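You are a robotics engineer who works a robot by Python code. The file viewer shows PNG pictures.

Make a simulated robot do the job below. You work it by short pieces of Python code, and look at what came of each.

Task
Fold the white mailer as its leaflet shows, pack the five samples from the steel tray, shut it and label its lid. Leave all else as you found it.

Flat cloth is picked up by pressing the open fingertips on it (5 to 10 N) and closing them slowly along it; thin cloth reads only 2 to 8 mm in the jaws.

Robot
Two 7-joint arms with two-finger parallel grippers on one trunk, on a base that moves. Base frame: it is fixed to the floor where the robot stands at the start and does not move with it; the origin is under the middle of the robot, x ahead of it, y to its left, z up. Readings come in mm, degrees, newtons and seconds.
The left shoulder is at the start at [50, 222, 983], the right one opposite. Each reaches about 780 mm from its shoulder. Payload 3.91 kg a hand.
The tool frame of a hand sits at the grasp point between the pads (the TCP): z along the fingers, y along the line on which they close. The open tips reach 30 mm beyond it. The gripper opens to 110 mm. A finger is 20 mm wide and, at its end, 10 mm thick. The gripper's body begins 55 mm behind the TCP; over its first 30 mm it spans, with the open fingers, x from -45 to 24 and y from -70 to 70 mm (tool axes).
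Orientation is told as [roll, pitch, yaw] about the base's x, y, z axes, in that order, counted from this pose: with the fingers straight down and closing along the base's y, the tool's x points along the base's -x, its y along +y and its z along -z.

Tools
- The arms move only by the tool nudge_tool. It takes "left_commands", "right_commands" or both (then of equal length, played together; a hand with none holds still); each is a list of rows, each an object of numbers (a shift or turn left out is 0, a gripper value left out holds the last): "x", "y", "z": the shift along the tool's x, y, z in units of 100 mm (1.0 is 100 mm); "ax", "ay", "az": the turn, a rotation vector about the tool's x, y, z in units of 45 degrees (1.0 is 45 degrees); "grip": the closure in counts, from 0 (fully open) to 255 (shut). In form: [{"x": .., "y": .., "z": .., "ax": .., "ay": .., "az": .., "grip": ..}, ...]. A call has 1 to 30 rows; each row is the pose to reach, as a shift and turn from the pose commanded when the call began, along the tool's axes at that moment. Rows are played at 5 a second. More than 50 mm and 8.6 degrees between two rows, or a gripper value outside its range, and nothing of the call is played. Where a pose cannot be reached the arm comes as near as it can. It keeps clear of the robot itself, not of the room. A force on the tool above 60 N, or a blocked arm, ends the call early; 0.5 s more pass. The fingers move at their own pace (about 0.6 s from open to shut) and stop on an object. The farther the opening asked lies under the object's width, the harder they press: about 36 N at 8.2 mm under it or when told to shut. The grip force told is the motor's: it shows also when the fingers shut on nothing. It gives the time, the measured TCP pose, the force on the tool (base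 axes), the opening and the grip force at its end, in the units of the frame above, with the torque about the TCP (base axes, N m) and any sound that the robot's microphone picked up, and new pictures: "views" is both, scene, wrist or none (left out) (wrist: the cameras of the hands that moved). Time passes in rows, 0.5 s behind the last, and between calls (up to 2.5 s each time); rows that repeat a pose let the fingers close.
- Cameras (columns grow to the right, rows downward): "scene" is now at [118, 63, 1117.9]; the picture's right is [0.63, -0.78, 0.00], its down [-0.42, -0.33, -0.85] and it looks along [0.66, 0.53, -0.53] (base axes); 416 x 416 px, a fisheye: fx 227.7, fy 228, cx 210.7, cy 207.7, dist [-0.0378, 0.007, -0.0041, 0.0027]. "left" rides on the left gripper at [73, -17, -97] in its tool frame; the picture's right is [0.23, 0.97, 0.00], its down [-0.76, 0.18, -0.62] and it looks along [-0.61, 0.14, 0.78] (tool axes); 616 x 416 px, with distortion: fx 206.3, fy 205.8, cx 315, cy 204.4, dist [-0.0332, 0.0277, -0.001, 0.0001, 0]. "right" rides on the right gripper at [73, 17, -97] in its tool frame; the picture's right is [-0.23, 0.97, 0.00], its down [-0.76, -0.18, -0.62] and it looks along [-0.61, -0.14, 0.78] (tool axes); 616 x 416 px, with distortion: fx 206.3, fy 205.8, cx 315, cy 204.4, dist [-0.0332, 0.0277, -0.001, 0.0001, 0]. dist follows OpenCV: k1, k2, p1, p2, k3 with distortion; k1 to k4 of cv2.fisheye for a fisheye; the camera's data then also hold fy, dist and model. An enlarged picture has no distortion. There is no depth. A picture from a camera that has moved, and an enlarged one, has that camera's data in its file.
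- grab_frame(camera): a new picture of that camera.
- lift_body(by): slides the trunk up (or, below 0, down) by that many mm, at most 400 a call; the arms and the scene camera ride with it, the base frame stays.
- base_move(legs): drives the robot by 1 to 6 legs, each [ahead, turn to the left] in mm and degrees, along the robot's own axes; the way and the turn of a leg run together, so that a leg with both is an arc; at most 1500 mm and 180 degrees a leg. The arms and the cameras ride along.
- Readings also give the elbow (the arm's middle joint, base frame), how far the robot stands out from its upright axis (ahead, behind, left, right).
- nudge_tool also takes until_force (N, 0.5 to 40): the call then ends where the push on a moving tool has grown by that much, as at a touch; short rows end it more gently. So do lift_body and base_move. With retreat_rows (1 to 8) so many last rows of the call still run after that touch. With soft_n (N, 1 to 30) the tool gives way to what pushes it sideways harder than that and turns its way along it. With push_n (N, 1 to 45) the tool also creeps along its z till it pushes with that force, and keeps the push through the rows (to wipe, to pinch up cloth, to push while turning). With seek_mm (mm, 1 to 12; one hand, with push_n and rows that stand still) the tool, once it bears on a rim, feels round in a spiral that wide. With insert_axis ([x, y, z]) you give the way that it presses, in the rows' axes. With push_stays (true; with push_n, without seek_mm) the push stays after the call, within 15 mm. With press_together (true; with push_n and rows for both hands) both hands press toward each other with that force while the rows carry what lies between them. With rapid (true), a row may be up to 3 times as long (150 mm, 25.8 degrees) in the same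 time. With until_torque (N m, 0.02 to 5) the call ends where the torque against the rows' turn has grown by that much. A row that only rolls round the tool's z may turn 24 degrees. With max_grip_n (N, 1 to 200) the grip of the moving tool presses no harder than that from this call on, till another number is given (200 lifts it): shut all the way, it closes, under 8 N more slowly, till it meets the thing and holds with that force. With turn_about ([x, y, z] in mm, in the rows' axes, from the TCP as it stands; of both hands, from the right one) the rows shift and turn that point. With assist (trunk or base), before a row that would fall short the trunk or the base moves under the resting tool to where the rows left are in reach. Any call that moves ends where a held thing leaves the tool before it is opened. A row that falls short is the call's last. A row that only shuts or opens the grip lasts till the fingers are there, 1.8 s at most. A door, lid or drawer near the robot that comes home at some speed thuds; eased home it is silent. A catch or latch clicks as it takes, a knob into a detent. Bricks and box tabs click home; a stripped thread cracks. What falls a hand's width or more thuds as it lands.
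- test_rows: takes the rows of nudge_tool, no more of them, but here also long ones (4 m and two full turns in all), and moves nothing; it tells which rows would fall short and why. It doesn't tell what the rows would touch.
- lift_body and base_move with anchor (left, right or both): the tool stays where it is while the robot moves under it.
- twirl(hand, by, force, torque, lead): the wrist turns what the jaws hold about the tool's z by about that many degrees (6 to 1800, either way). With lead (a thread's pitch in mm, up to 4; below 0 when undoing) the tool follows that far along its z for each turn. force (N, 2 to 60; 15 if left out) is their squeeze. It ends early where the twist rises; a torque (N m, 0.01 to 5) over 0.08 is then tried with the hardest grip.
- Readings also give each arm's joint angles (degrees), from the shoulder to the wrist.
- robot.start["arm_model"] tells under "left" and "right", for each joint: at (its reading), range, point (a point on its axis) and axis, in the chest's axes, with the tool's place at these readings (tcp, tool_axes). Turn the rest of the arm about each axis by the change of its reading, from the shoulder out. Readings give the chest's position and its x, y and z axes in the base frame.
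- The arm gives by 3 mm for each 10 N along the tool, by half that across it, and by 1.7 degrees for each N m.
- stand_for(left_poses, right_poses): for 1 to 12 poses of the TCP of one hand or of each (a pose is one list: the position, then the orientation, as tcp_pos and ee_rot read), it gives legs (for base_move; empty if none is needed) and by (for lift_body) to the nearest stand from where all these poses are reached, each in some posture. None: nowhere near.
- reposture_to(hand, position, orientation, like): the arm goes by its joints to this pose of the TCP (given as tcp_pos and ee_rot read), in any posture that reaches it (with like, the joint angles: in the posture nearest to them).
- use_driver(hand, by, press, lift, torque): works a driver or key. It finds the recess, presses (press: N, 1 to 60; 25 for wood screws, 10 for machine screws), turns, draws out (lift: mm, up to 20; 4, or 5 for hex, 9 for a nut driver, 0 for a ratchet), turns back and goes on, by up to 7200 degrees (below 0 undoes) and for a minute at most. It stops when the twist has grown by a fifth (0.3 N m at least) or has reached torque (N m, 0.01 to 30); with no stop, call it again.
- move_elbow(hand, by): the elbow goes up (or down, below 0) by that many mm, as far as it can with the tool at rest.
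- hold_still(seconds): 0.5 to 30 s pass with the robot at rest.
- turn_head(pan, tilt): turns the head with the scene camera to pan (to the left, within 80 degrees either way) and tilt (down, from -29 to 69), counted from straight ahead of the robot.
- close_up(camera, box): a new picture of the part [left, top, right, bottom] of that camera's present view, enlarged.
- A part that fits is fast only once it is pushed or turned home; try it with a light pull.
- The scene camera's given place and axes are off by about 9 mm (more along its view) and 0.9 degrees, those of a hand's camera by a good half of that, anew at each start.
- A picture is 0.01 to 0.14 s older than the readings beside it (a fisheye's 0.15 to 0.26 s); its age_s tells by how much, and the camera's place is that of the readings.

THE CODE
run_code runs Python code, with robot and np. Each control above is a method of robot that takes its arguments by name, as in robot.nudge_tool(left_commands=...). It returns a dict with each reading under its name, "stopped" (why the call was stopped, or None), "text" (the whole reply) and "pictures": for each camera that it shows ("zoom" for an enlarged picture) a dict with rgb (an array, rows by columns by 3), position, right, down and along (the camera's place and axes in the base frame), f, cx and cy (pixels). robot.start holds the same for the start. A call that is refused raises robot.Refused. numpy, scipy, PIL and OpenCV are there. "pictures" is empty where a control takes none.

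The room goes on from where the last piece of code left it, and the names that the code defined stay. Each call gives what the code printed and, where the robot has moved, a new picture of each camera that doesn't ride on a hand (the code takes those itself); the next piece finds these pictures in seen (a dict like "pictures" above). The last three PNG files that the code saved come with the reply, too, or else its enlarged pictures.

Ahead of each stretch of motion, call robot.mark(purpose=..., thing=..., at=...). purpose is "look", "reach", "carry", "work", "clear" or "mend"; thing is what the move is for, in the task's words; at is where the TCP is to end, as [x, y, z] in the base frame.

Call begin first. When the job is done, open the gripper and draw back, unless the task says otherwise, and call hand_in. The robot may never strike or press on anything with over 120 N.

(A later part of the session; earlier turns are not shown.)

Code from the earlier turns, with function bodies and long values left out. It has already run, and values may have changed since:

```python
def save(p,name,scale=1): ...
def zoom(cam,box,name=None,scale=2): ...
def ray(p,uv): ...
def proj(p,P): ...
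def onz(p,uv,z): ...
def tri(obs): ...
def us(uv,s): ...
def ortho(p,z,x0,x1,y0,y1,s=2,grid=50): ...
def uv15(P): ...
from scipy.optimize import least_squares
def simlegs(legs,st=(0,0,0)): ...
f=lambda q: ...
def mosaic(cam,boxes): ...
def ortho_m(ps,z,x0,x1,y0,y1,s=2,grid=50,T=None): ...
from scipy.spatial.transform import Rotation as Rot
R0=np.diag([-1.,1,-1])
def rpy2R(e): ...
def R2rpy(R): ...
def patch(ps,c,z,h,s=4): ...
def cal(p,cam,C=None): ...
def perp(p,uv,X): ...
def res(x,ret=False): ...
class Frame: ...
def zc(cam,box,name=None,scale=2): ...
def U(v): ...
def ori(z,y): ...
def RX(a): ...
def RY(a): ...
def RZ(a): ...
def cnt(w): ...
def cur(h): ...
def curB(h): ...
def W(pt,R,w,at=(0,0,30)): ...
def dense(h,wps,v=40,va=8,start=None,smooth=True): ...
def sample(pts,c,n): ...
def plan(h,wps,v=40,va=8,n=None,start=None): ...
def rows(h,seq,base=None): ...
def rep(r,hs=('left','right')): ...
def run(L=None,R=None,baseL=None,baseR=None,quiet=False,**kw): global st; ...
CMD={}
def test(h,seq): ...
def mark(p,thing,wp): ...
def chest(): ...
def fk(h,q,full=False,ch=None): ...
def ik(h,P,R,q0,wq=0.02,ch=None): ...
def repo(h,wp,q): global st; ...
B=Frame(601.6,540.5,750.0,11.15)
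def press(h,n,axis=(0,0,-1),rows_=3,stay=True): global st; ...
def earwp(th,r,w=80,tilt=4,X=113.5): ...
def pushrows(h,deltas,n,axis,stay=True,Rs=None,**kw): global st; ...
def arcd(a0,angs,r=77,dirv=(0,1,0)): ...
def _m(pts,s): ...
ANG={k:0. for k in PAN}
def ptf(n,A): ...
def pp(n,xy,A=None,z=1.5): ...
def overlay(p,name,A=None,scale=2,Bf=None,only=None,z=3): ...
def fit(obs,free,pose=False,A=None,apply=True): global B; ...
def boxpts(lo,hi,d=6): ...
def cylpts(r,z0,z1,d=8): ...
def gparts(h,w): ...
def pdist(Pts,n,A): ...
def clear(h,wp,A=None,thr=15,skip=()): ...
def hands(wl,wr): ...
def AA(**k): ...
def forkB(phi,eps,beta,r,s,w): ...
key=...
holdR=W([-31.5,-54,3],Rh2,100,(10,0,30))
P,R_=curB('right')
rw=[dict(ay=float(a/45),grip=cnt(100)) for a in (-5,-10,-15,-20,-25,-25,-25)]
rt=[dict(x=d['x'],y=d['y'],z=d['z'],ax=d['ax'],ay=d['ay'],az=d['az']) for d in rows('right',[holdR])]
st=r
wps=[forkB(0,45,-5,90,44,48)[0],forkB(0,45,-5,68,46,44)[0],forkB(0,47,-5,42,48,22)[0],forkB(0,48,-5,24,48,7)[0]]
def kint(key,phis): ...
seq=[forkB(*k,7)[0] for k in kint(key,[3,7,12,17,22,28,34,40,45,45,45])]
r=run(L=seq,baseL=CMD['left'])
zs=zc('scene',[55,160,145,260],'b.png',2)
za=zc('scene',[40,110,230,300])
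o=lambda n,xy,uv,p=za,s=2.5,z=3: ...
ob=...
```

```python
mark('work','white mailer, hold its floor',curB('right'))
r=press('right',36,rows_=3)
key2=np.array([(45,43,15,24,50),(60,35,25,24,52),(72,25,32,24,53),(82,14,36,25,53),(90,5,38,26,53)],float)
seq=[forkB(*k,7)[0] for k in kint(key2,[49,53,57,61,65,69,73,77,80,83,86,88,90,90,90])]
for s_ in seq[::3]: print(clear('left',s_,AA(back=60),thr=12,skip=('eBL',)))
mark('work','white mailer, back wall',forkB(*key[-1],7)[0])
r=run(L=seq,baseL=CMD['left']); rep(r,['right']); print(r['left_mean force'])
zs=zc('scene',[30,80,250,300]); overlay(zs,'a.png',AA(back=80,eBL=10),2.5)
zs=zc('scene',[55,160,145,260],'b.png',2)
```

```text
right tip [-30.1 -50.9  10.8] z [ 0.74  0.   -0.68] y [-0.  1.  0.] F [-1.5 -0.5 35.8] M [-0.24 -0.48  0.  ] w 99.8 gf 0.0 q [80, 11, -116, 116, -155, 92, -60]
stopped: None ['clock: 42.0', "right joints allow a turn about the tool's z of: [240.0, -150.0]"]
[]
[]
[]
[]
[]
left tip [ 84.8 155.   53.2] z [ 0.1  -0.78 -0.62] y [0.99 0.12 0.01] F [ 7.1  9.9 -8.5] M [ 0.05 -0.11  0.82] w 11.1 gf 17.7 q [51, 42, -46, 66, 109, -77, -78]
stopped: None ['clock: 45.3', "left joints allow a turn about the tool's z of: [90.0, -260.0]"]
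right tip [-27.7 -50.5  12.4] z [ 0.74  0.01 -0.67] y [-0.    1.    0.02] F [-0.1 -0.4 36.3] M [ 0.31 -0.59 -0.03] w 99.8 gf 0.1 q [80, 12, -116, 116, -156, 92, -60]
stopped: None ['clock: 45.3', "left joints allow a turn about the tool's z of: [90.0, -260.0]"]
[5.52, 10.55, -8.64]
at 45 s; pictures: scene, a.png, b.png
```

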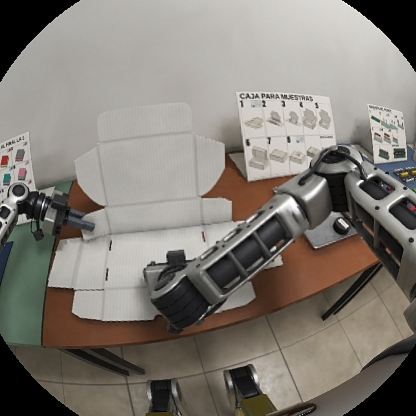

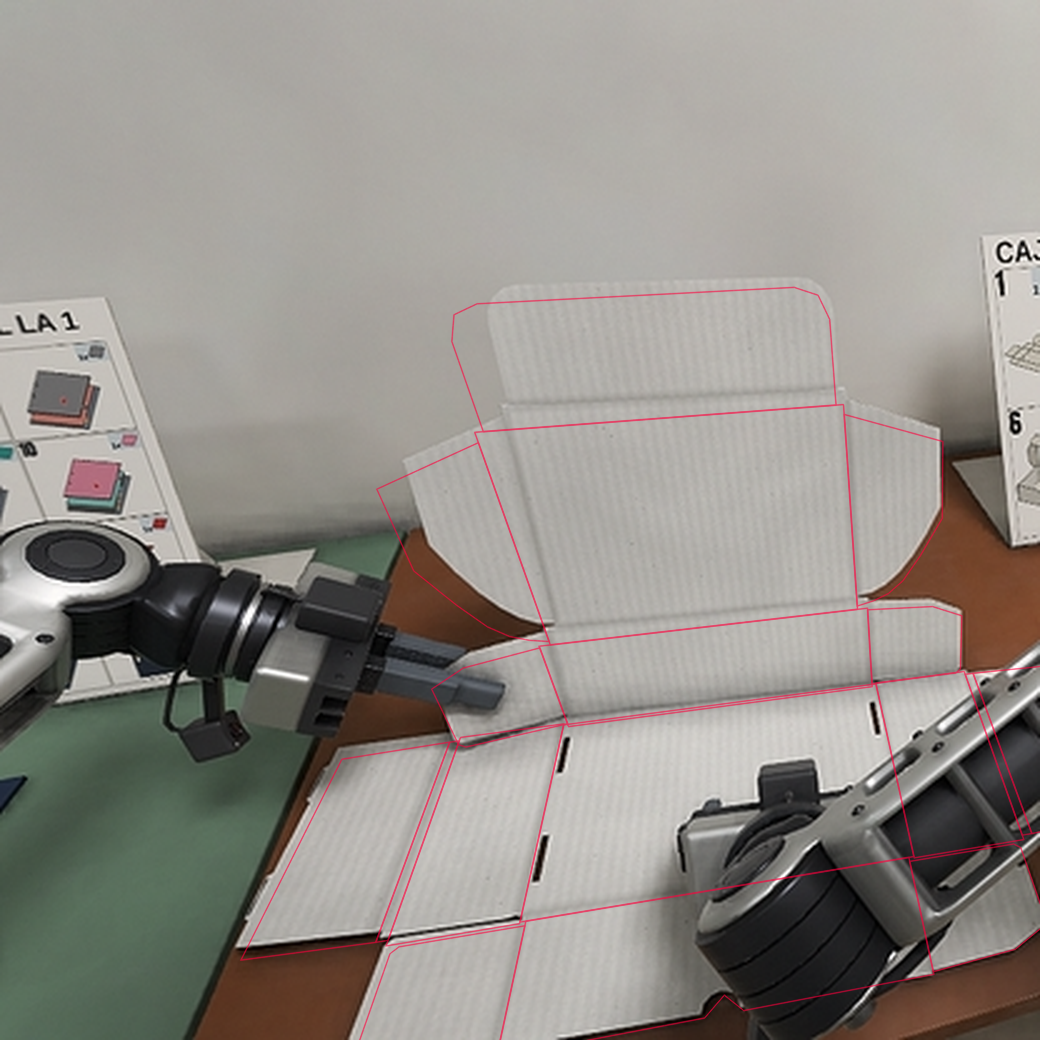

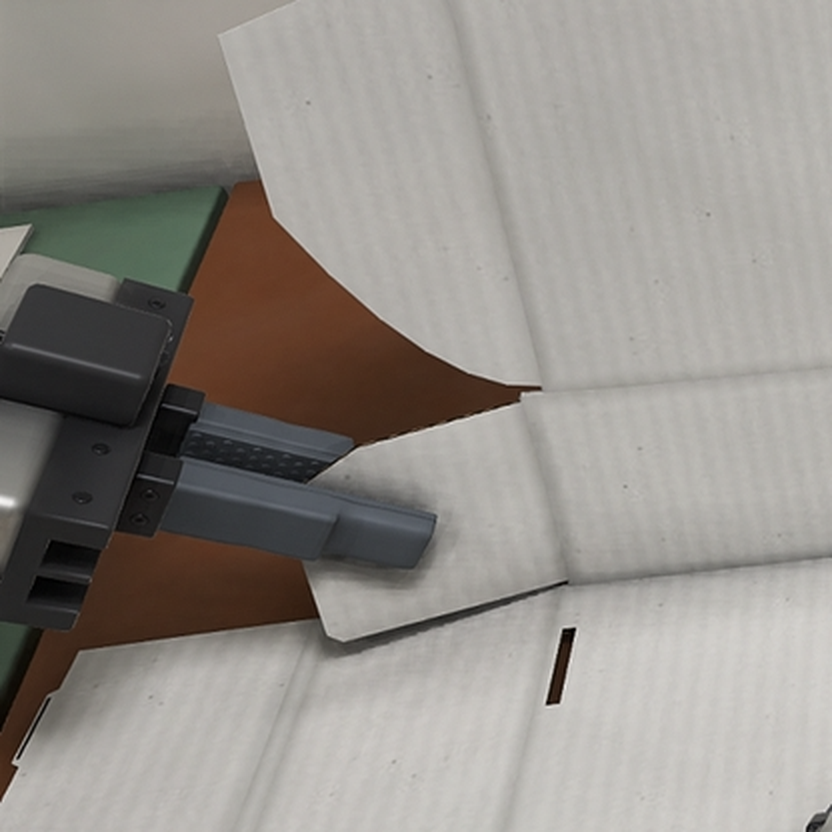

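```python
za=zc('scene',[30,80,250,300]); save(za,'a.png',2.5)
def fit6(obs,free,A=None):
    A=dict(A or ANG)
    def mk(x):
        a=dict(A); a.update(zip(free,x)); Rr=Rot.from_rotvec(np.radians(x[-3:])).as_matrix()
        return a,(lambda P:B(P@Rr.T+x[-6:-3])),Rr
    def f(x):
        a,b,_=mk(x); return np.r_[np.concatenate([perp(p,uv,b(pp(n,xy,a,z))) for p,n,xy,z,uv in obs]),(x-x0)*0.02]
    x0=np.array([A[k] for k in free]+[0]*6,float); s=least_squares(f,x0); a,b,Rr=mk(s.x)
    print({k:round(float(a[k]),1) for k in free},'shift',s.x[-6:-3],'rot',s.x[-3:],'res',np.linalg.norm(s.fun[:3*len(obs)].reshape(-1,3),axis=1).round(1))
    return a,b,Rr,s.x[-6:-3]
o=lambda n,xy,uv,p=za,s=2.5,z=3:(p,n,xy,z,us(uv,s))
ob=[o('floor',(43,119.5),(563,755)),o('floor',(-43,119.5),(541,858)),o('floor',(43,-119.5),(875,718)),o('floor',(-83,124),(520,917)),o('inL',(-76,287),(237,946)),o('inL',(76,287),(339,749)),
o('lid',(317.5,115),(503,405)),o('lid',(317.5,-115),(846,387)),o('wL',(287,183),(404,461)),o('wR',(287,-183),(941,429)),o('back',(160,115),(553,625)),o('back',(160,-115),(858,599)),o('eBR',(141.5,-200),(962,611)),
o('eBL',(84.5,196),(344,640),zs,2),o('eBL',(84.5,124),(567,582),zs,2),o('eBL',(153.5,175.5),(357,447),zs,2)]
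a,b,Rr,tt=fit6(ob,['back','lid','eBL'],AA(back=68,eBL=15))
P,R_=curB('left'); Re,te=ptf('eBL',a); Re,te=Rr@Re,Rr@te+tt
print('tip in ear',Re.T@(P+30*R_[:,2]-te),'axes',Re.T@R_)
```

```text
{'back': 70.3, 'lid': -1.6, 'eBL': 21.2} shift [-0.04 -0.36  4.16] rot [ 0.9  -1.01 -0.81] res [0.6 0.4 0.8 0.3 1.3 2.1 1.7 1.8 0.8 1.  1.7 0.9 1.1 0.1 0.7 0.7]
tip in ear [123.21 159.62   1.03] axes [[-0.78  0.32 -0.54]
 [ 0.49 -0.21 -0.84]
 [-0.39 -0.92  0.01]]
at 45 s; pictures: a.png
```

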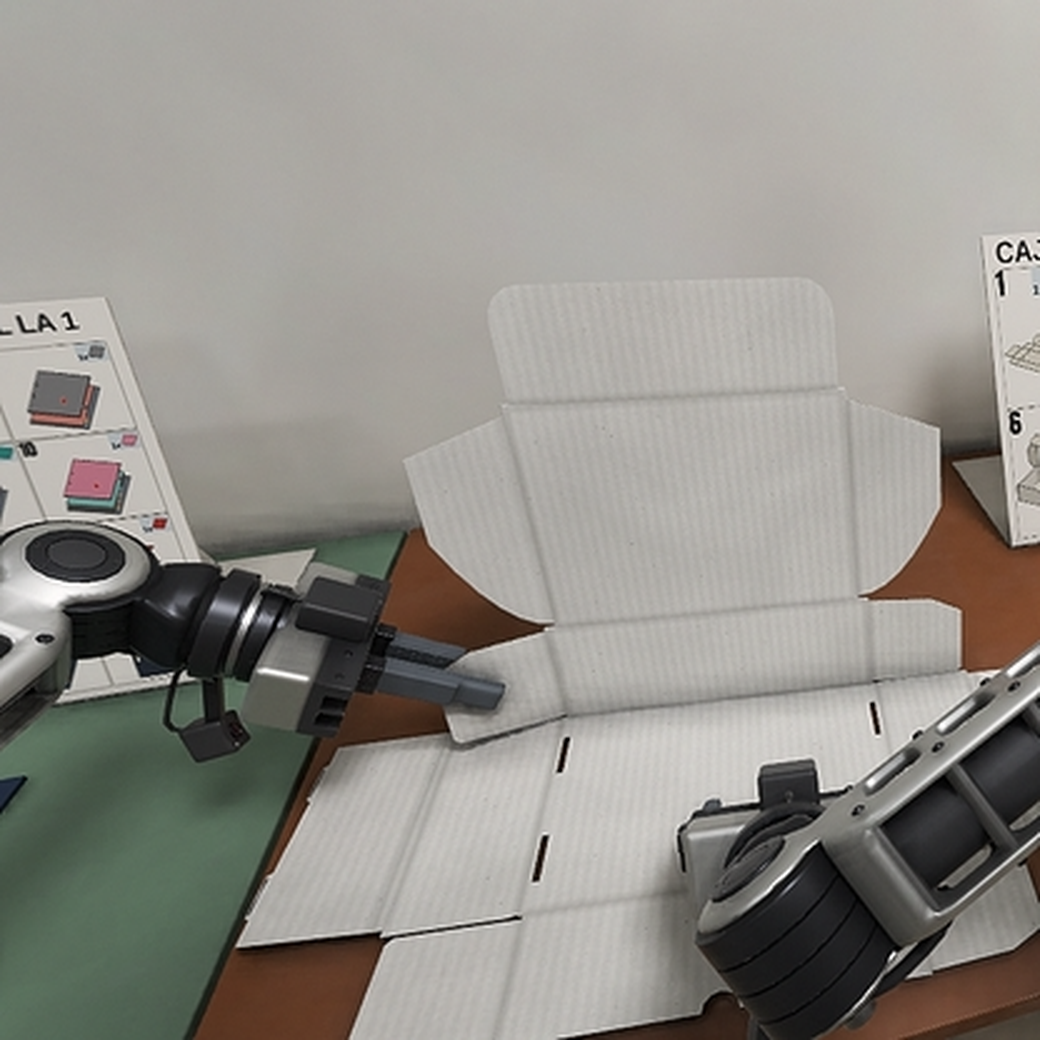

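```python
def forkT(phi,eps,tw,lift,w,beta=33,r=36.5,s=42):
    wp,A=forkB(phi,eps,beta,r,s,w); Rt=wp[1]@RZ(tw)
    return W(wp[0]+30*wp[1][:,2]+[0,0,lift],Rt,w),A
for tw in (23,-23):
    wp,A=forkT(71,21,tw,7,7); print(tw,wp[0]+30*wp[1][:,2],P+30*R_[:,2],np.degrees(Rot.from_matrix(R_.T@wp[1]).as_rotvec()))
print(CMD['left'][0]-P,np.degrees(Rot.from_matrix(R_.T@CMD['left'][1]).as_rotvec()))
q=np.array(st['left_joint angles'])
for phi,eps in ((90,3),(100,0),(115,-3),(125,-5),(130,-6),(134,-7)):
    wp,A=forkT(phi,eps,0,0,3); q,e=ik('left',wp[0],wp[1],q)
    print(phi,q.round(),round(e,1),clear('left',wp,A,skip=('eBL',)),'| R',clear('right',(*curB('right'),100),A,30,skip=('floor','outR','front')))
```

```text
23 [ 82.81 157.08  52.47] [ 84.83 155.02  53.19] [-0.42 -0.3  -0.5 ]
-23 [ 82.81 157.08  52.47] [ 84.83 155.02  53.19] [ -0.28  -0.45 -46.5 ]
[-4.68 -5.99  1.27] [ 1.76 -0.11  0.83]
90 [ 51.  40. -44.  57. 113. -82. -87.] 0.0 [] | R ['f+/table 6', 'f-/table 4', 'cam/table 24', 'cam/front 25']
100 [ 47.  42. -42.  64. 113. -78. -95.] 0.0 [] | R ['f+/table 6', 'f-/table 4', 'cam/table 24', 'cam/front 25']
115 [  39.   46.  -38.   73.  113.  -70. -107.] 0.0 [] | R ['f+/table 6', 'f-/table 4', 'cam/table 24', 'cam/front 25']
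125 [  34.   47.  -35.   78.  113.  -66. -117.] 0.0 [] | R ['f+/table 6', 'f-/table 4', 'cam/table 24', 'cam/front 25']
130 [  32.   48.  -33.   80.  113.  -63. -121.] 0.0 ['body/inL 14'] | R ['f+/table 6', 'f-/table 4', 'cam/table 24', 'cam/front 25']
134 [  30.   48.  -32.   81.  113.  -61. -125.] 0.0 ['body/table 13', 'body/inL 10'] | R ['f+/table 6', 'f-/table 4', 'cam/table 24', 'cam/front 25']
at 45 s; pictures: none, as the robot has not moved
```

```python
wps=[forkT(74,17,19,3,7)[0],forkT(80,12,12,1,4)[0],forkT(86,7,5,0,0)[0],forkT(92,2,2,0,0)[0]]
seq=plan('left',wps,v=4,va=3,start=(*CMD['left'],7))
r=run(L=seq+[seq[-1]]*2,baseL=CMD['left']); rep(r,['right']); print(r['left_mean force'])
zs=zc('scene',[30,80,250,300]); overlay(zs,'a.png',AA(back=90,eBL=3),2.5)
zs=zc('scene',[55,160,145,260],'b.png',2)
```

```text
left tip [ 79.1 160.4  42.4] z [ 0.05 -0.84 -0.54] y [1.   0.02 0.06] F [ 2.5 -0.1 -5.3] M [0.07 0.15 0.16] w 2.9 gf 10.0 q [50, 40, -44, 58, 113, -82, -91]
stopped: None ['clock: 47.2', "left joints allow a turn about the tool's z of: [80.0, -270.0]"]
right tip [-29.1 -51.7  10. ] z [ 0.74  0.   -0.67] y [-0.  1.  0.] F [-0.3  0.3 35.1] M [-0.2  -0.53  0.06] w 99.8 gf 0.0 q [80, 11, -116, 116, -155, 92, -60]
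stopped: None ['clock: 47.2', "left joints allow a turn about the tool's z of: [80.0, -270.0]"]
[2.01, 0.93, -5.63]
at 47 s; pictures: scene, a.png, b.png
```

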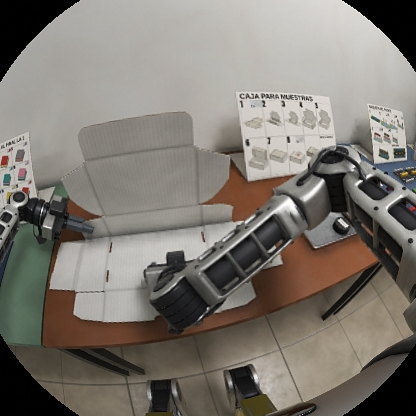

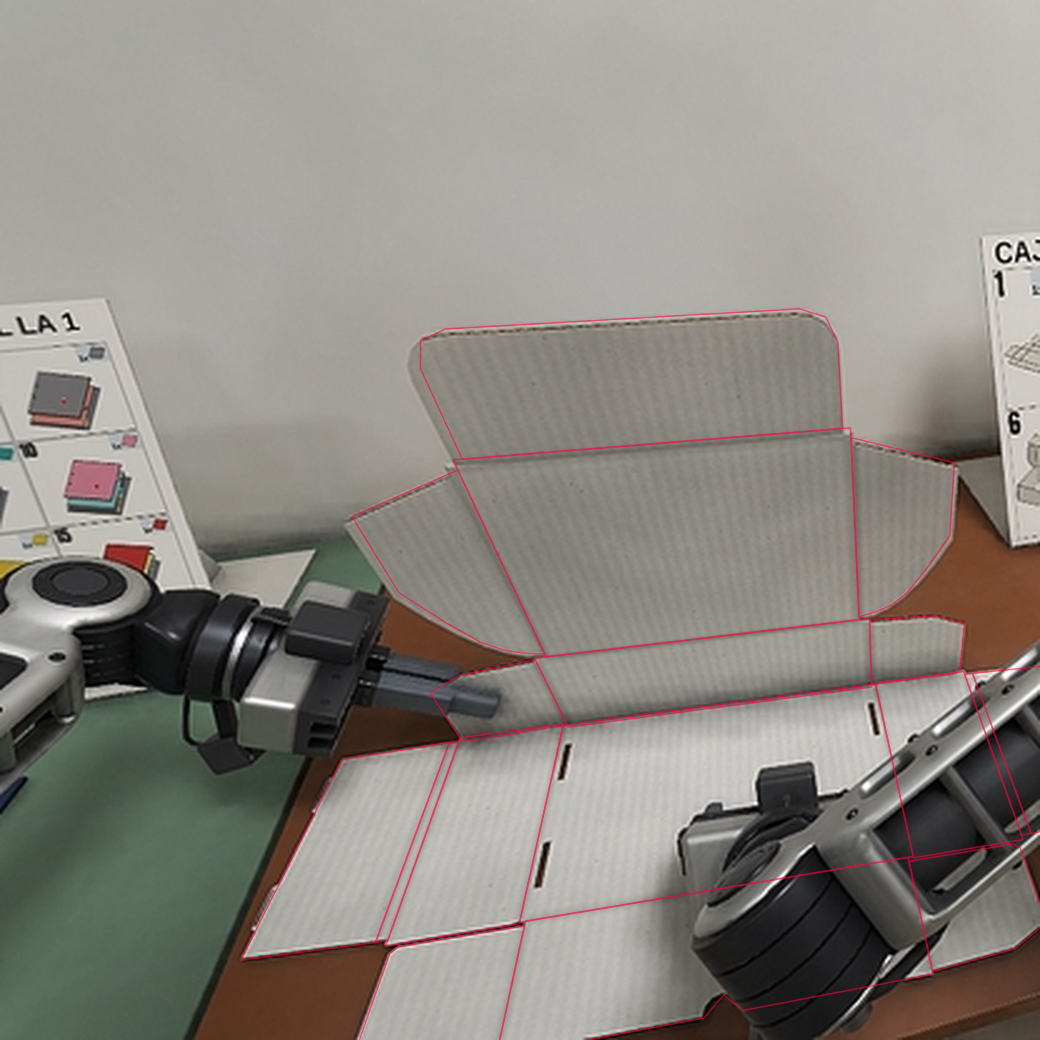

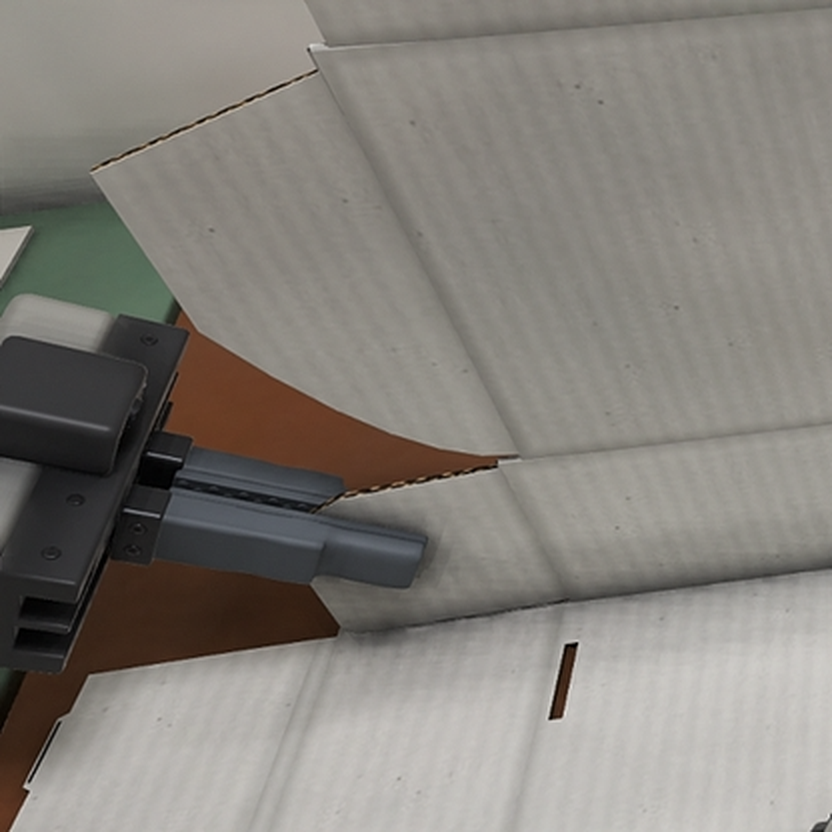

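```python
seq=[forkT(p,np.interp(p,[92,100,115,134],[2,-1,-4,-7]),0,-1,0)[0] for p in (96,101,107,113,119,124,129,132,134,134,134)]
r=run(L=seq,baseL=CMD['left']); rep(r,['right']); print(r['left_mean force'])
zs=zc('scene',[0,110,260,370]); overlay(zs,'a.png',AA(back=133,eBL=-7,lid=3),2.5)
zl=zc('left',[100,40,520,320],'b.png',2)
```

```text
left tip [ 57.8 160.8  35.2] z [ 0.31 -0.83 -0.46] y [ 0.71 -0.11  0.69] F [ 3.1  1.5 -1.8] M [0.   0.06 0.2 ] w 2.8 gf 10.5 q [30, 49, -33, 81, 114, -60, -126]
stopped: None ['clock: 49.5', "left joints allow a turn about the tool's z of: [50.0, -320.0]"]
right tip [-29.1 -51.7  10. ] z [ 0.74  0.   -0.67] y [-0.  1.  0.] F [-0.7 -0.2 34.4] M [-0.25 -0.52  0.02] w 99.8 gf 0.1 q [80, 11, -116, 116, -155, 92, -60]
stopped: None ['clock: 49.5', "left joints allow a turn about the tool's z of: [50.0, -320.0]"]
[2.88, 2.57, -1.74]
at 50 s; pictures: scene, a.png, b.png
```

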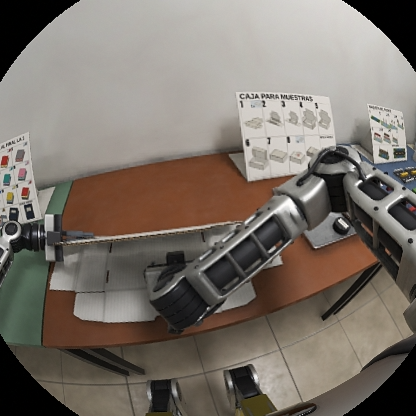

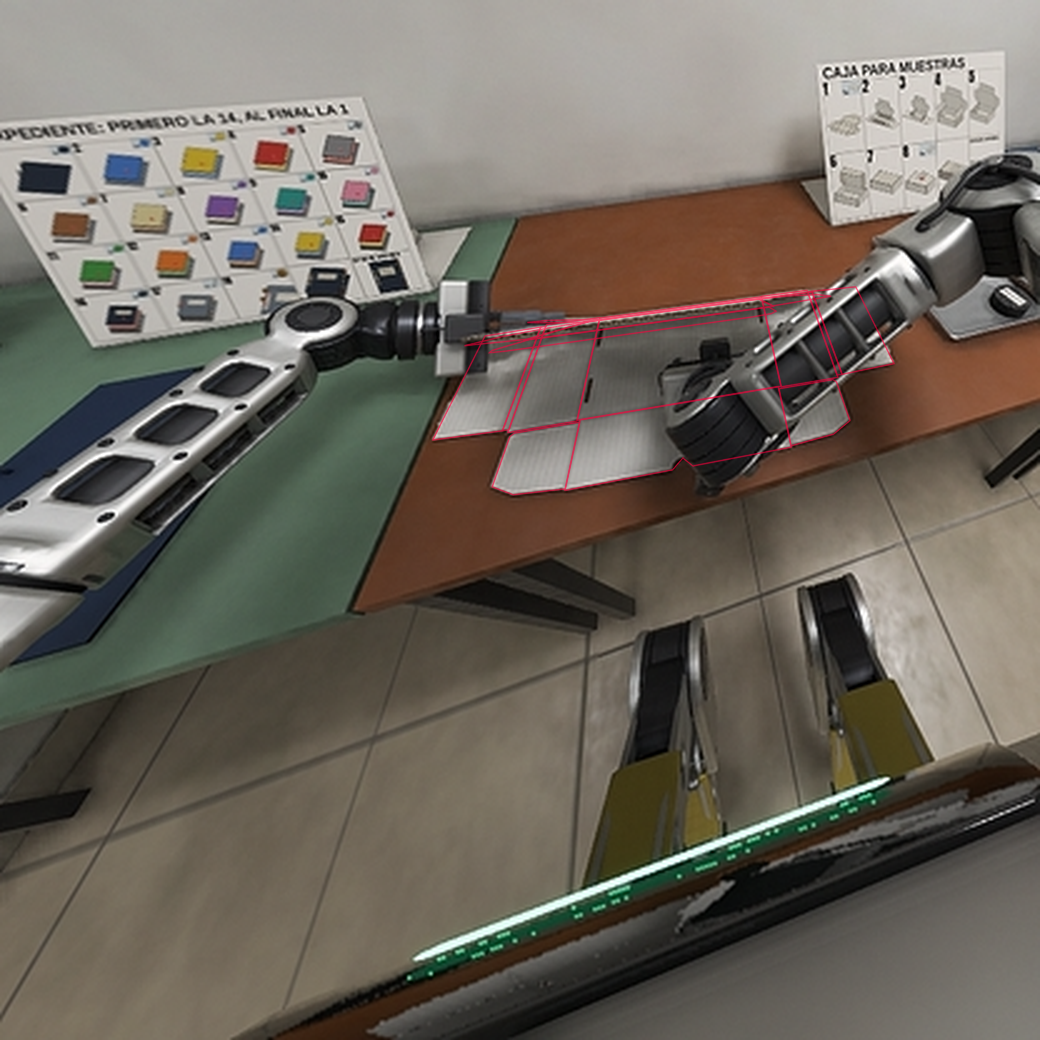

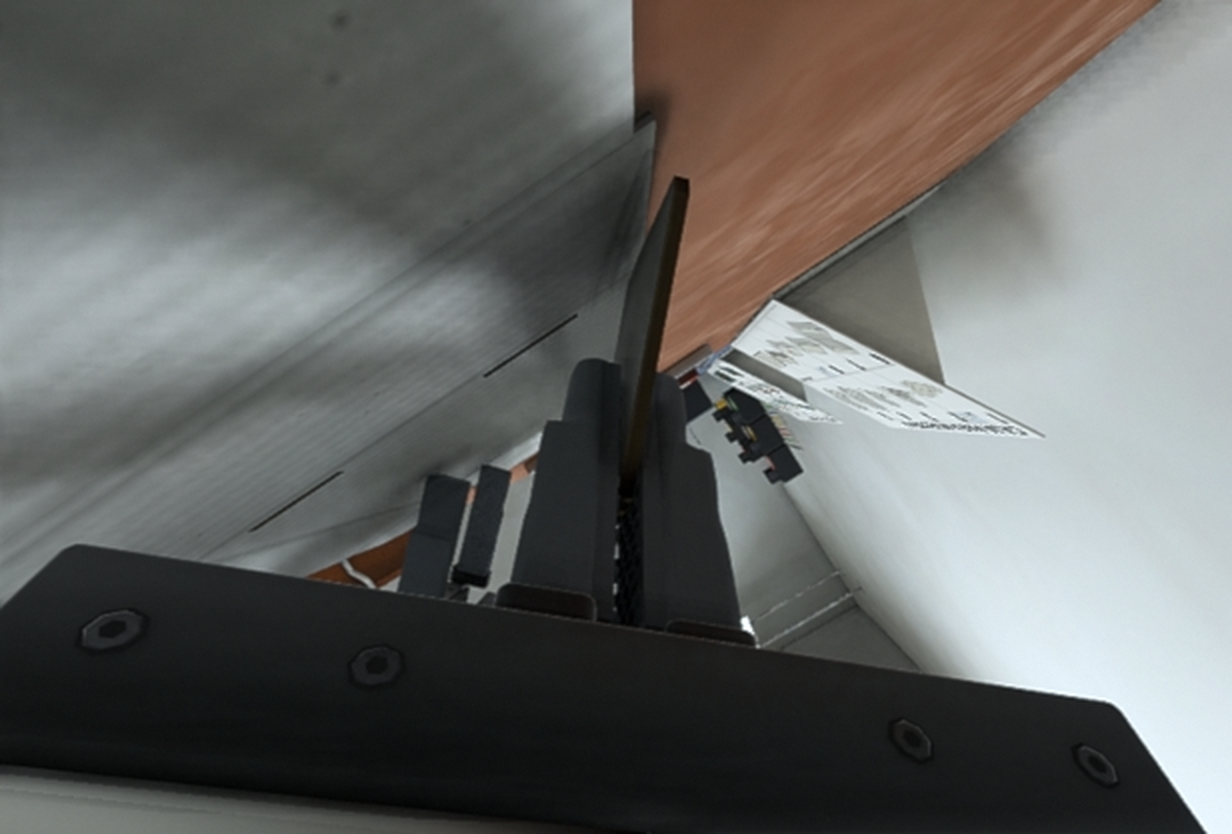

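```python
seq=[forkT(p,np.interp(p,[90,100,115,134],[3,-1,-4,-7]),0,0,w)[0] for p,w in ((129,0),(122,0),(114,0),(106,0),(99,0),(93,0),(90,8),(90,30),(90,44),(90,44))]
r=run(L=seq,baseL=CMD['left']); rep(r,['right']); print(r['left_mean force'])
za=zc('scene',[30,80,250,300]); overlay(za,'a.png',AA(back=90,eBL=13,lid=0),2.5)
zl=zc('left',[100,40,520,320],'b.png',2)
```

```text
left tip [ 78.8 160.5  44.1] z [ 0.05 -0.84 -0.54] y [1.   0.05 0.  ] F [ 0.4  0.5 -0.4] M [ 0.03 -0.01 -0.01] w 44.3 gf 0.4 q [51, 40, -46, 58, 114, -82, -87]
stopped: None ['clock: 51.8', "left joints allow a turn about the tool's z of: [80.0, -270.0]"]
right tip [-29.2 -51.8  10. ] z [ 0.74  0.   -0.67] y [-0.01  1.    0.  ] F [-0.1  0.1 34.7] M [-0.25 -0.54 -0.01] w 99.8 gf 0.0 q [80, 11, -116, 116, -155, 92, -60]
stopped: None ['clock: 51.8', "left joints allow a turn about the tool's z of: [80.0, -270.0]"]
[0.14, -0.07, 0.24]
at 52 s; pictures: scene, a.png, b.png
```

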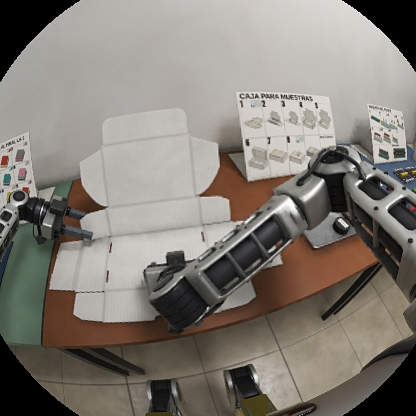

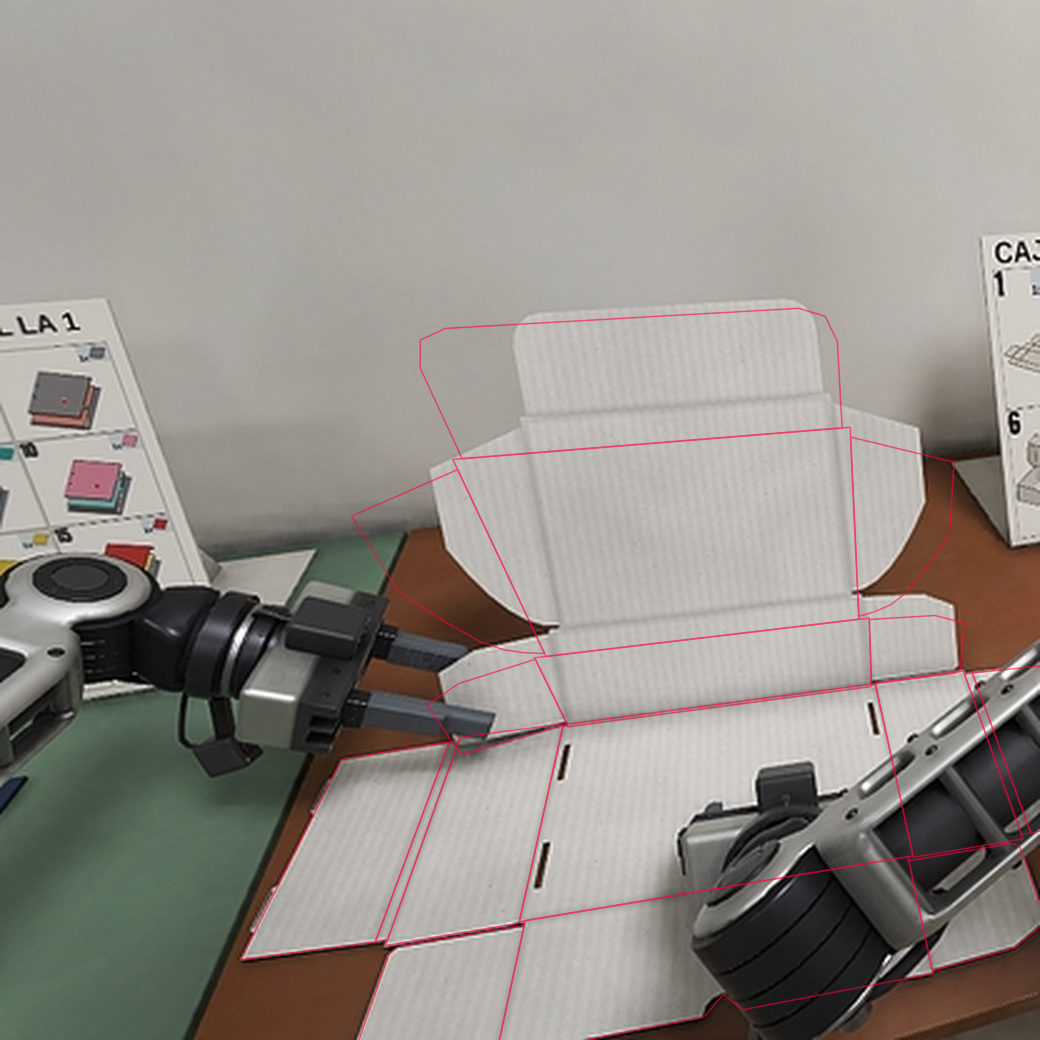

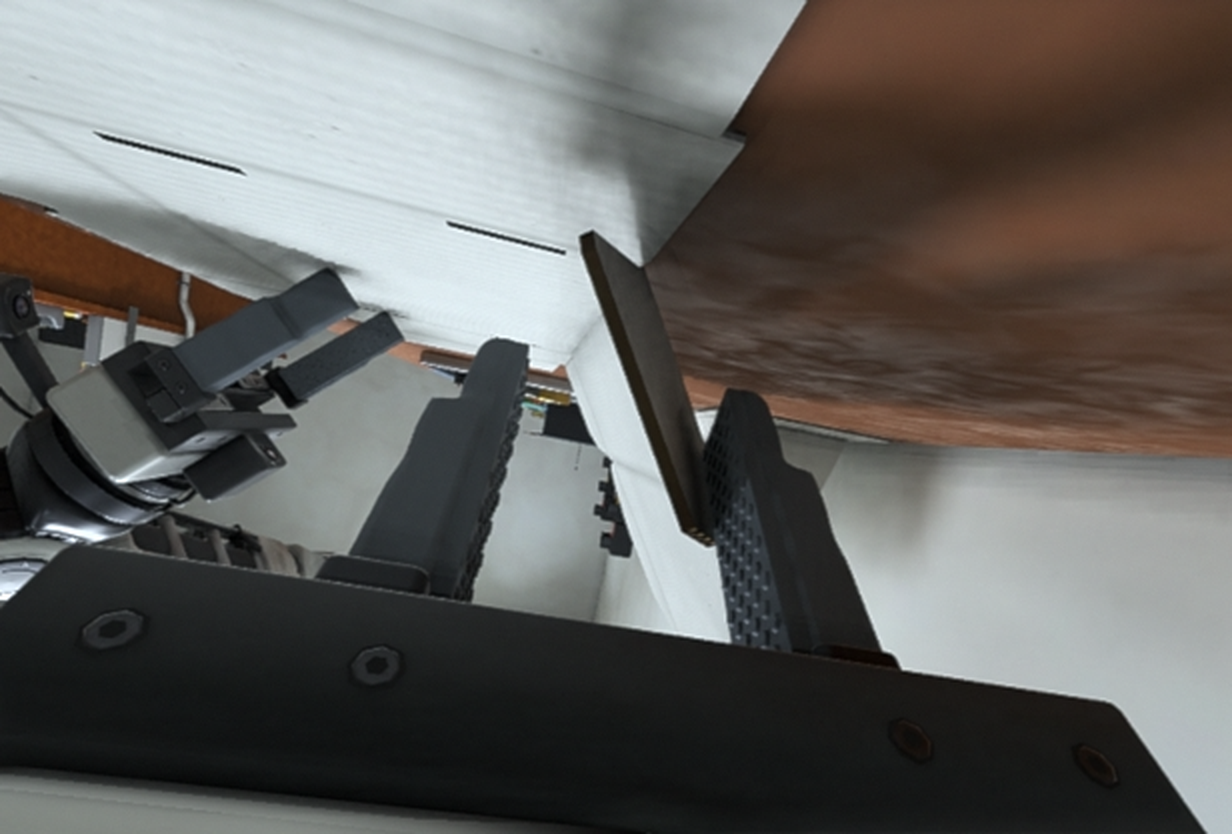

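```python
o=lambda n,xy,uv,p=za,s=2.5,z=3:(p,n,xy,z,us(uv,s))
ob=[o('floor',(43,119.5),(565,762)),o('floor',(-43,119.5),(542,865)),o('floor',(43,-119.5),(874,719)),o('floor',(-83,124),(521,924)),o('inL',(-76,287),(244,959)),o('inL',(76,287),(341,760)),
o('lid',(317.5,115),(521,419)),o('lid',(317.5,-115),(829,394)),o('wL',(287,183),(430,470)),o('wR',(287,-183),(919,428)),o('back',(160,115),(557,626)),o('back',(160,-115),(852,593)),o('eBR',(141.5,-200),(954,607)),
o('eBL',(141.5,200),(438,673)),o('eBL',(153.5,175.5),(470,650))]
fit(ob,['back','lid','eBL'],pose=True,A=AA(back=60,eBL=15))
```

```text
{'back': 60.0, 'lid': -2.5, 'eBL': 17.3} pose [602.09 540.59] 11.28 res [1.1 0.9 1.1 1.3 1.6 0.8 1.1 1.9 0.4 1.1 2.5 1.7 1.7 0.1 1.9]
at 52 s; pictures: none, as the robot has not moved
```

```python
kw=dict(beta=35,r=34,s=46)
wps=[forkT(78,9,0,0,30,**kw)[0],forkT(66,15,0,0,12,**kw)[0],forkT(64,16,0,0,0,**kw)[0]]
seq=plan('left',wps,v=10,va=6,start=(*CMD['left'],44)); seq+=[seq[-1]]*2
up=[forkT(p,np.interp(p,[64,85,100,115,135],[16,5,0,-3,-6]),0,-0.5,0,**kw)[0] for p in (69,75,82,89,96,103,110,117,124,130,135,135)]
print(clear('left',up[-1],AA(back=135,eBL=-6,lid=3),skip=('eBL',)))
r=run(L=seq+up,baseL=CMD['left']); rep(r,['right']); print(r['left_mean force'])
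za=zc('scene',[0,110,260,370]); overlay(za,'c.png',AA(back=135,eBL=-6,lid=3),2)
seq=[forkT(p,np.interp(p,[90,100,115,135],[3,0,-3,-6]),0,0,w,**kw)[0] for p,w in ((129,0),(122,0),(114,0),(106,0),(99,0),(93,0),(90,8),(90,30),(90,50),(90,50))]
r=run(L=seq,baseL=CMD['left']); print(r['left_mean force'])
za=zc('scene',[30,80,250,300]); overlay(za,'a.png',AA(back=90,eBL=5,lid=0),2.5)
zl=zc('left',[100,40,520,320],'b.png',2)
```

```text
['body/table 14', 'body/inL 11']
left tip [ 54.  162.2  34.6] z [ 0.35 -0.82 -0.46] y [ 0.71 -0.1   0.7 ] F [3.4 9.  0. ] M [-0.11  0.13 -0.14] w 1.9 gf 36.1 q [28, 51, -33, 85, 114, -56, -124]
stopped: None ['clock: 55.9', "left joints allow a turn about the tool's z of: [50.0, -320.0]"]
right tip [-29.9 -51.3  10. ] z [ 0.74  0.   -0.67] y [-0.  1.  0.] F [-0.7 -0.2 34.7] M [-0.2  -0.5   0.04] w 99.8 gf 0.5 q [80, 11, -116, 116, -155, 92, -60]
stopped: None ['clock: 55.9', "left joints allow a turn about the tool's z of: [50.0, -320.0]"]
Traceback (most recent call last):
  File "code40", line 7, in <module>
    r=run(L=seq+up,baseL=CMD['left']); rep(r,['right']); print(r['left_mean force'])
                                                               ~^^^^^^^^^^^^^^^^^^^
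KeyError: 'left_mean force'
at 56 s; pictures: scene
```

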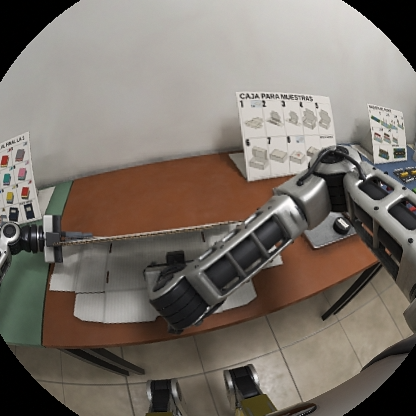

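```python
seq=[forkT(p,np.interp(p,[90,100,115,135],[3,0,-3,-6]),0,0,w,**kw)[0] for p,w in ((129,0),(122,0),(114,0),(106,0),(99,0),(93,0),(90,8),(90,30),(90,50),(90,50),(90,50))]
r=run(L=seq,baseL=CMD['left']); print(r.get('left_mean force'))
za=zc('scene',[30,80,250,300]); overlay(za,'a.png',AA(back=70,eBL=10),2.5)
zl=zc('left',[100,40,520,320],'b.png',2)
```

```text
left tip [ 80.  157.7  47.6] z [ 0.05 -0.82 -0.57] y [1.   0.05 0.  ] F [ 0.1  0.3 -0.7] M [-0.01  0.01  0.02] w 50.3 gf 0.1 q [52, 40, -45, 59, 112, -82, -85]
stopped: None ['clock: 58.3', "left joints allow a turn about the tool's z of: [90.0, -270.0]"]
[0.28, -0.19, 0.15]
at 58 s; pictures: scene, a.png, b.png
```

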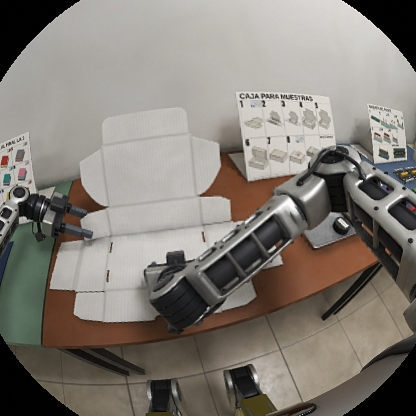

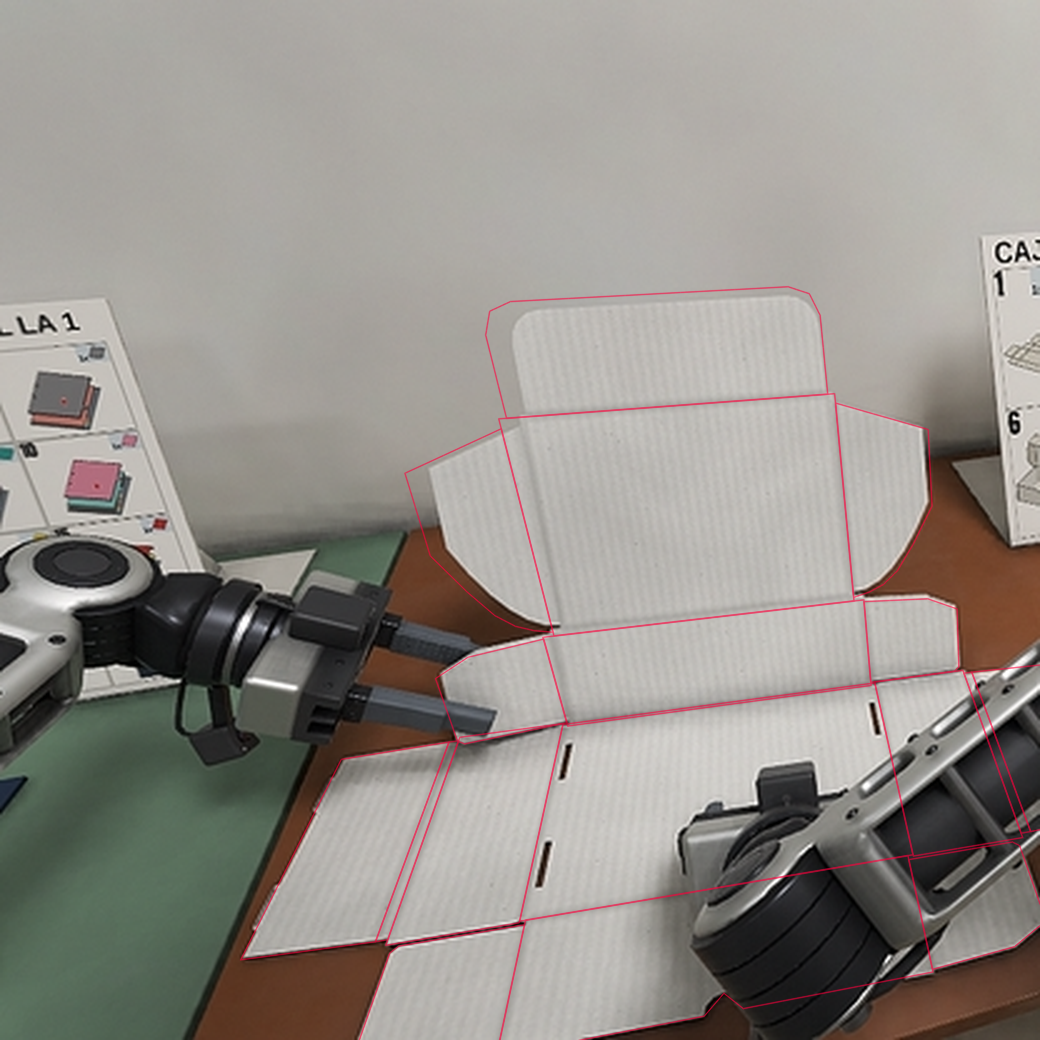

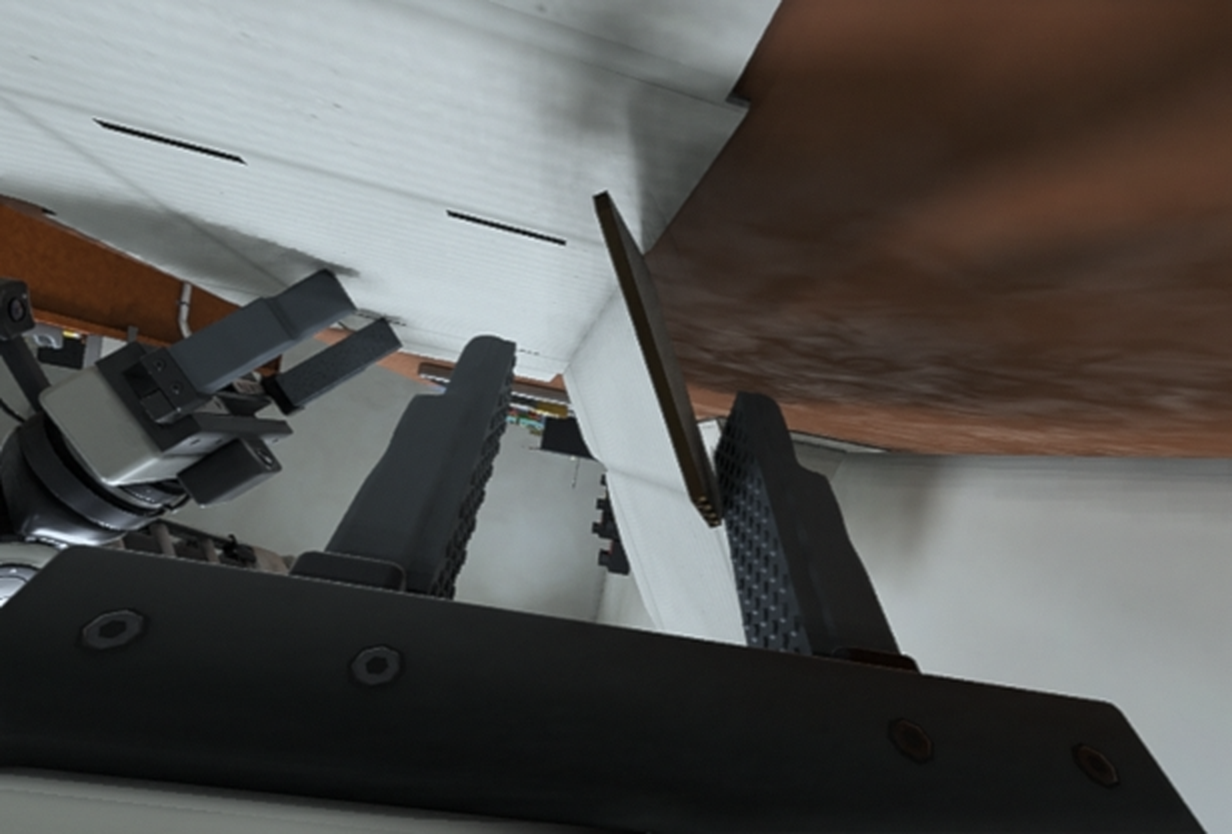

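```python
ANG.update(back=60,eBL=12)
Rf=RY(-4)@RZ(-90)@R0; print(Rf)
P,R_=curB('left')
wl=[(P-45*R_[:,2]+[0,8,0],R_,60),W([-30,160,75],RX(-25)@Rf,70),W([-158,98,40],Rf,80,(0,-40,30)),W([-164,92,7],Rf,80,(0,-40,30))]
sL=plan('left',wl,v=30)
P,R_=curB('right'); Rh=RY(-6)@R0
wr=[(P+[0,0,24],R_,100),W([20,-55,36],RY(-18)@R0,100),W([42,-55,12],Rh,100)]
sR=plan('right',wr,v=20); sR=sR+[sR[-1]]*(len(sL)-len(sR))
print(len(sL),len(sR))
for a,b in zip(sL,sR): print(clear('left',a,thr=8),clear('right',b,thr=8),round(hands(a,b)))
test('left',sL); test('right',sR)
```

```text
[[-0.    1.    0.07]
 [ 1.    0.    0.  ]
 [-0.    0.07 -1.  ]]
11 11
['f+/eBL 1'] [] 183
[] [] 191
[] [] 170
[] [] 157
[] [] 147
[] [] 137
[] ['f+/floor 8', 'f-/floor 8'] 122
[] ['f+/floor 8', 'f-/floor 8'] 98
[] ['f+/floor 8', 'f-/floor 8'] 79
[] ['f+/floor 8', 'f-/floor 8'] 66
['f-/table 6', 'f-/front 6'] ['f+/floor 8', 'f-/floor 8'] 61
left every row is in reach
right every row is in reach
at 58 s; pictures: scene
```

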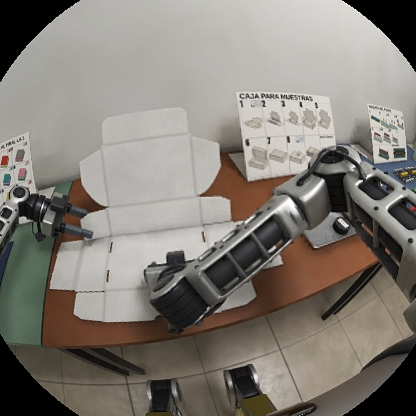

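```python
mark('reach','white mailer, front wall',wl[-1])
r=run(L=sL,R=sR)
mark('work','white mailer, hold its floor',W([42,-55,4],Rh,100))
r=press('right',26,rows_=6)
wp=W([-164,92,-3],Rf,80,(0,-40,30)); mark('reach','white mailer, front wall',wp)
r=run(L=plan('left',[wp],v=2),until_force=2.5)
P,R_=curB('left'); print('pad edge',P+R_@[0,-40,30])
za=zc('scene',[30,80,290,340]); overlay(za,'a.png',scale=2.5)
zl=zc('left',[150,90,330,210],'b.png',2)
```

```text
left tip [-125.4   90.4   11.4] z [ 0.06  0.01 -1.  ] y [1.   0.   0.06] F [ 1.  -0.4 -0.8] M [ 0.    0.02 -0.01] w 80.4 gf 0.0 q [56, 44, -73, 128, 62, -98, -13]
right tip [ 35.1 -54.7   1.6] z [ 0.05  0.   -1.  ] y [-0.01  1.    0.  ] F [-10.4  -1.9  24.2] M [-0.18  0.45 -0.02] w 99.7 gf 0.1 q [82, 11, -98, 76, -97, 78, -113]
stopped: None ['clock: 61.9', "left joints allow a turn about the tool's z of: [160.0, -190.0]", "right joints allow a turn about the tool's z of: [290.0, -60.0]"]
right tip [ 35.2 -54.6   1.6] z [ 0.05  0.   -1.  ] y [-0.01  1.    0.  ] F [-10.7  -1.1  25.7] M [-0.17  0.5  -0.07] w 99.7 gf 0.1 q [82, 11, -98, 76, -97, 78, -113]
stopped: None ['clock: 63.2', "right joints allow a turn about the tool's z of: [290.0, -60.0]"]
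left tip [-123.6   92.6    3.3] z [ 0.07  0.01 -1.  ] y [1.   0.   0.07] F [0.3 0.9 0.6] M [-0.01  0.03 -0.02] w 80.5 gf 0.0 q [55, 44, -74, 127, 61, -96, -14]
stopped: stopped in row 6 (left hand): the force on the tool changed by as much as was asked; the commanded pose now lies on the row's line, as far along as the tool got ['clock: 65.0', "left joints allow a turn about the tool's z of: [160.0, -200.0]", "stopped in row 6 (left hand): the force on the tool changed by as much as was asked; the commanded pose now lies on the row's line, as far along as the tool got"]
pad edge [-163.46   92.59    0.62]
at 65 s; pictures: scene, a.png, b.png
```

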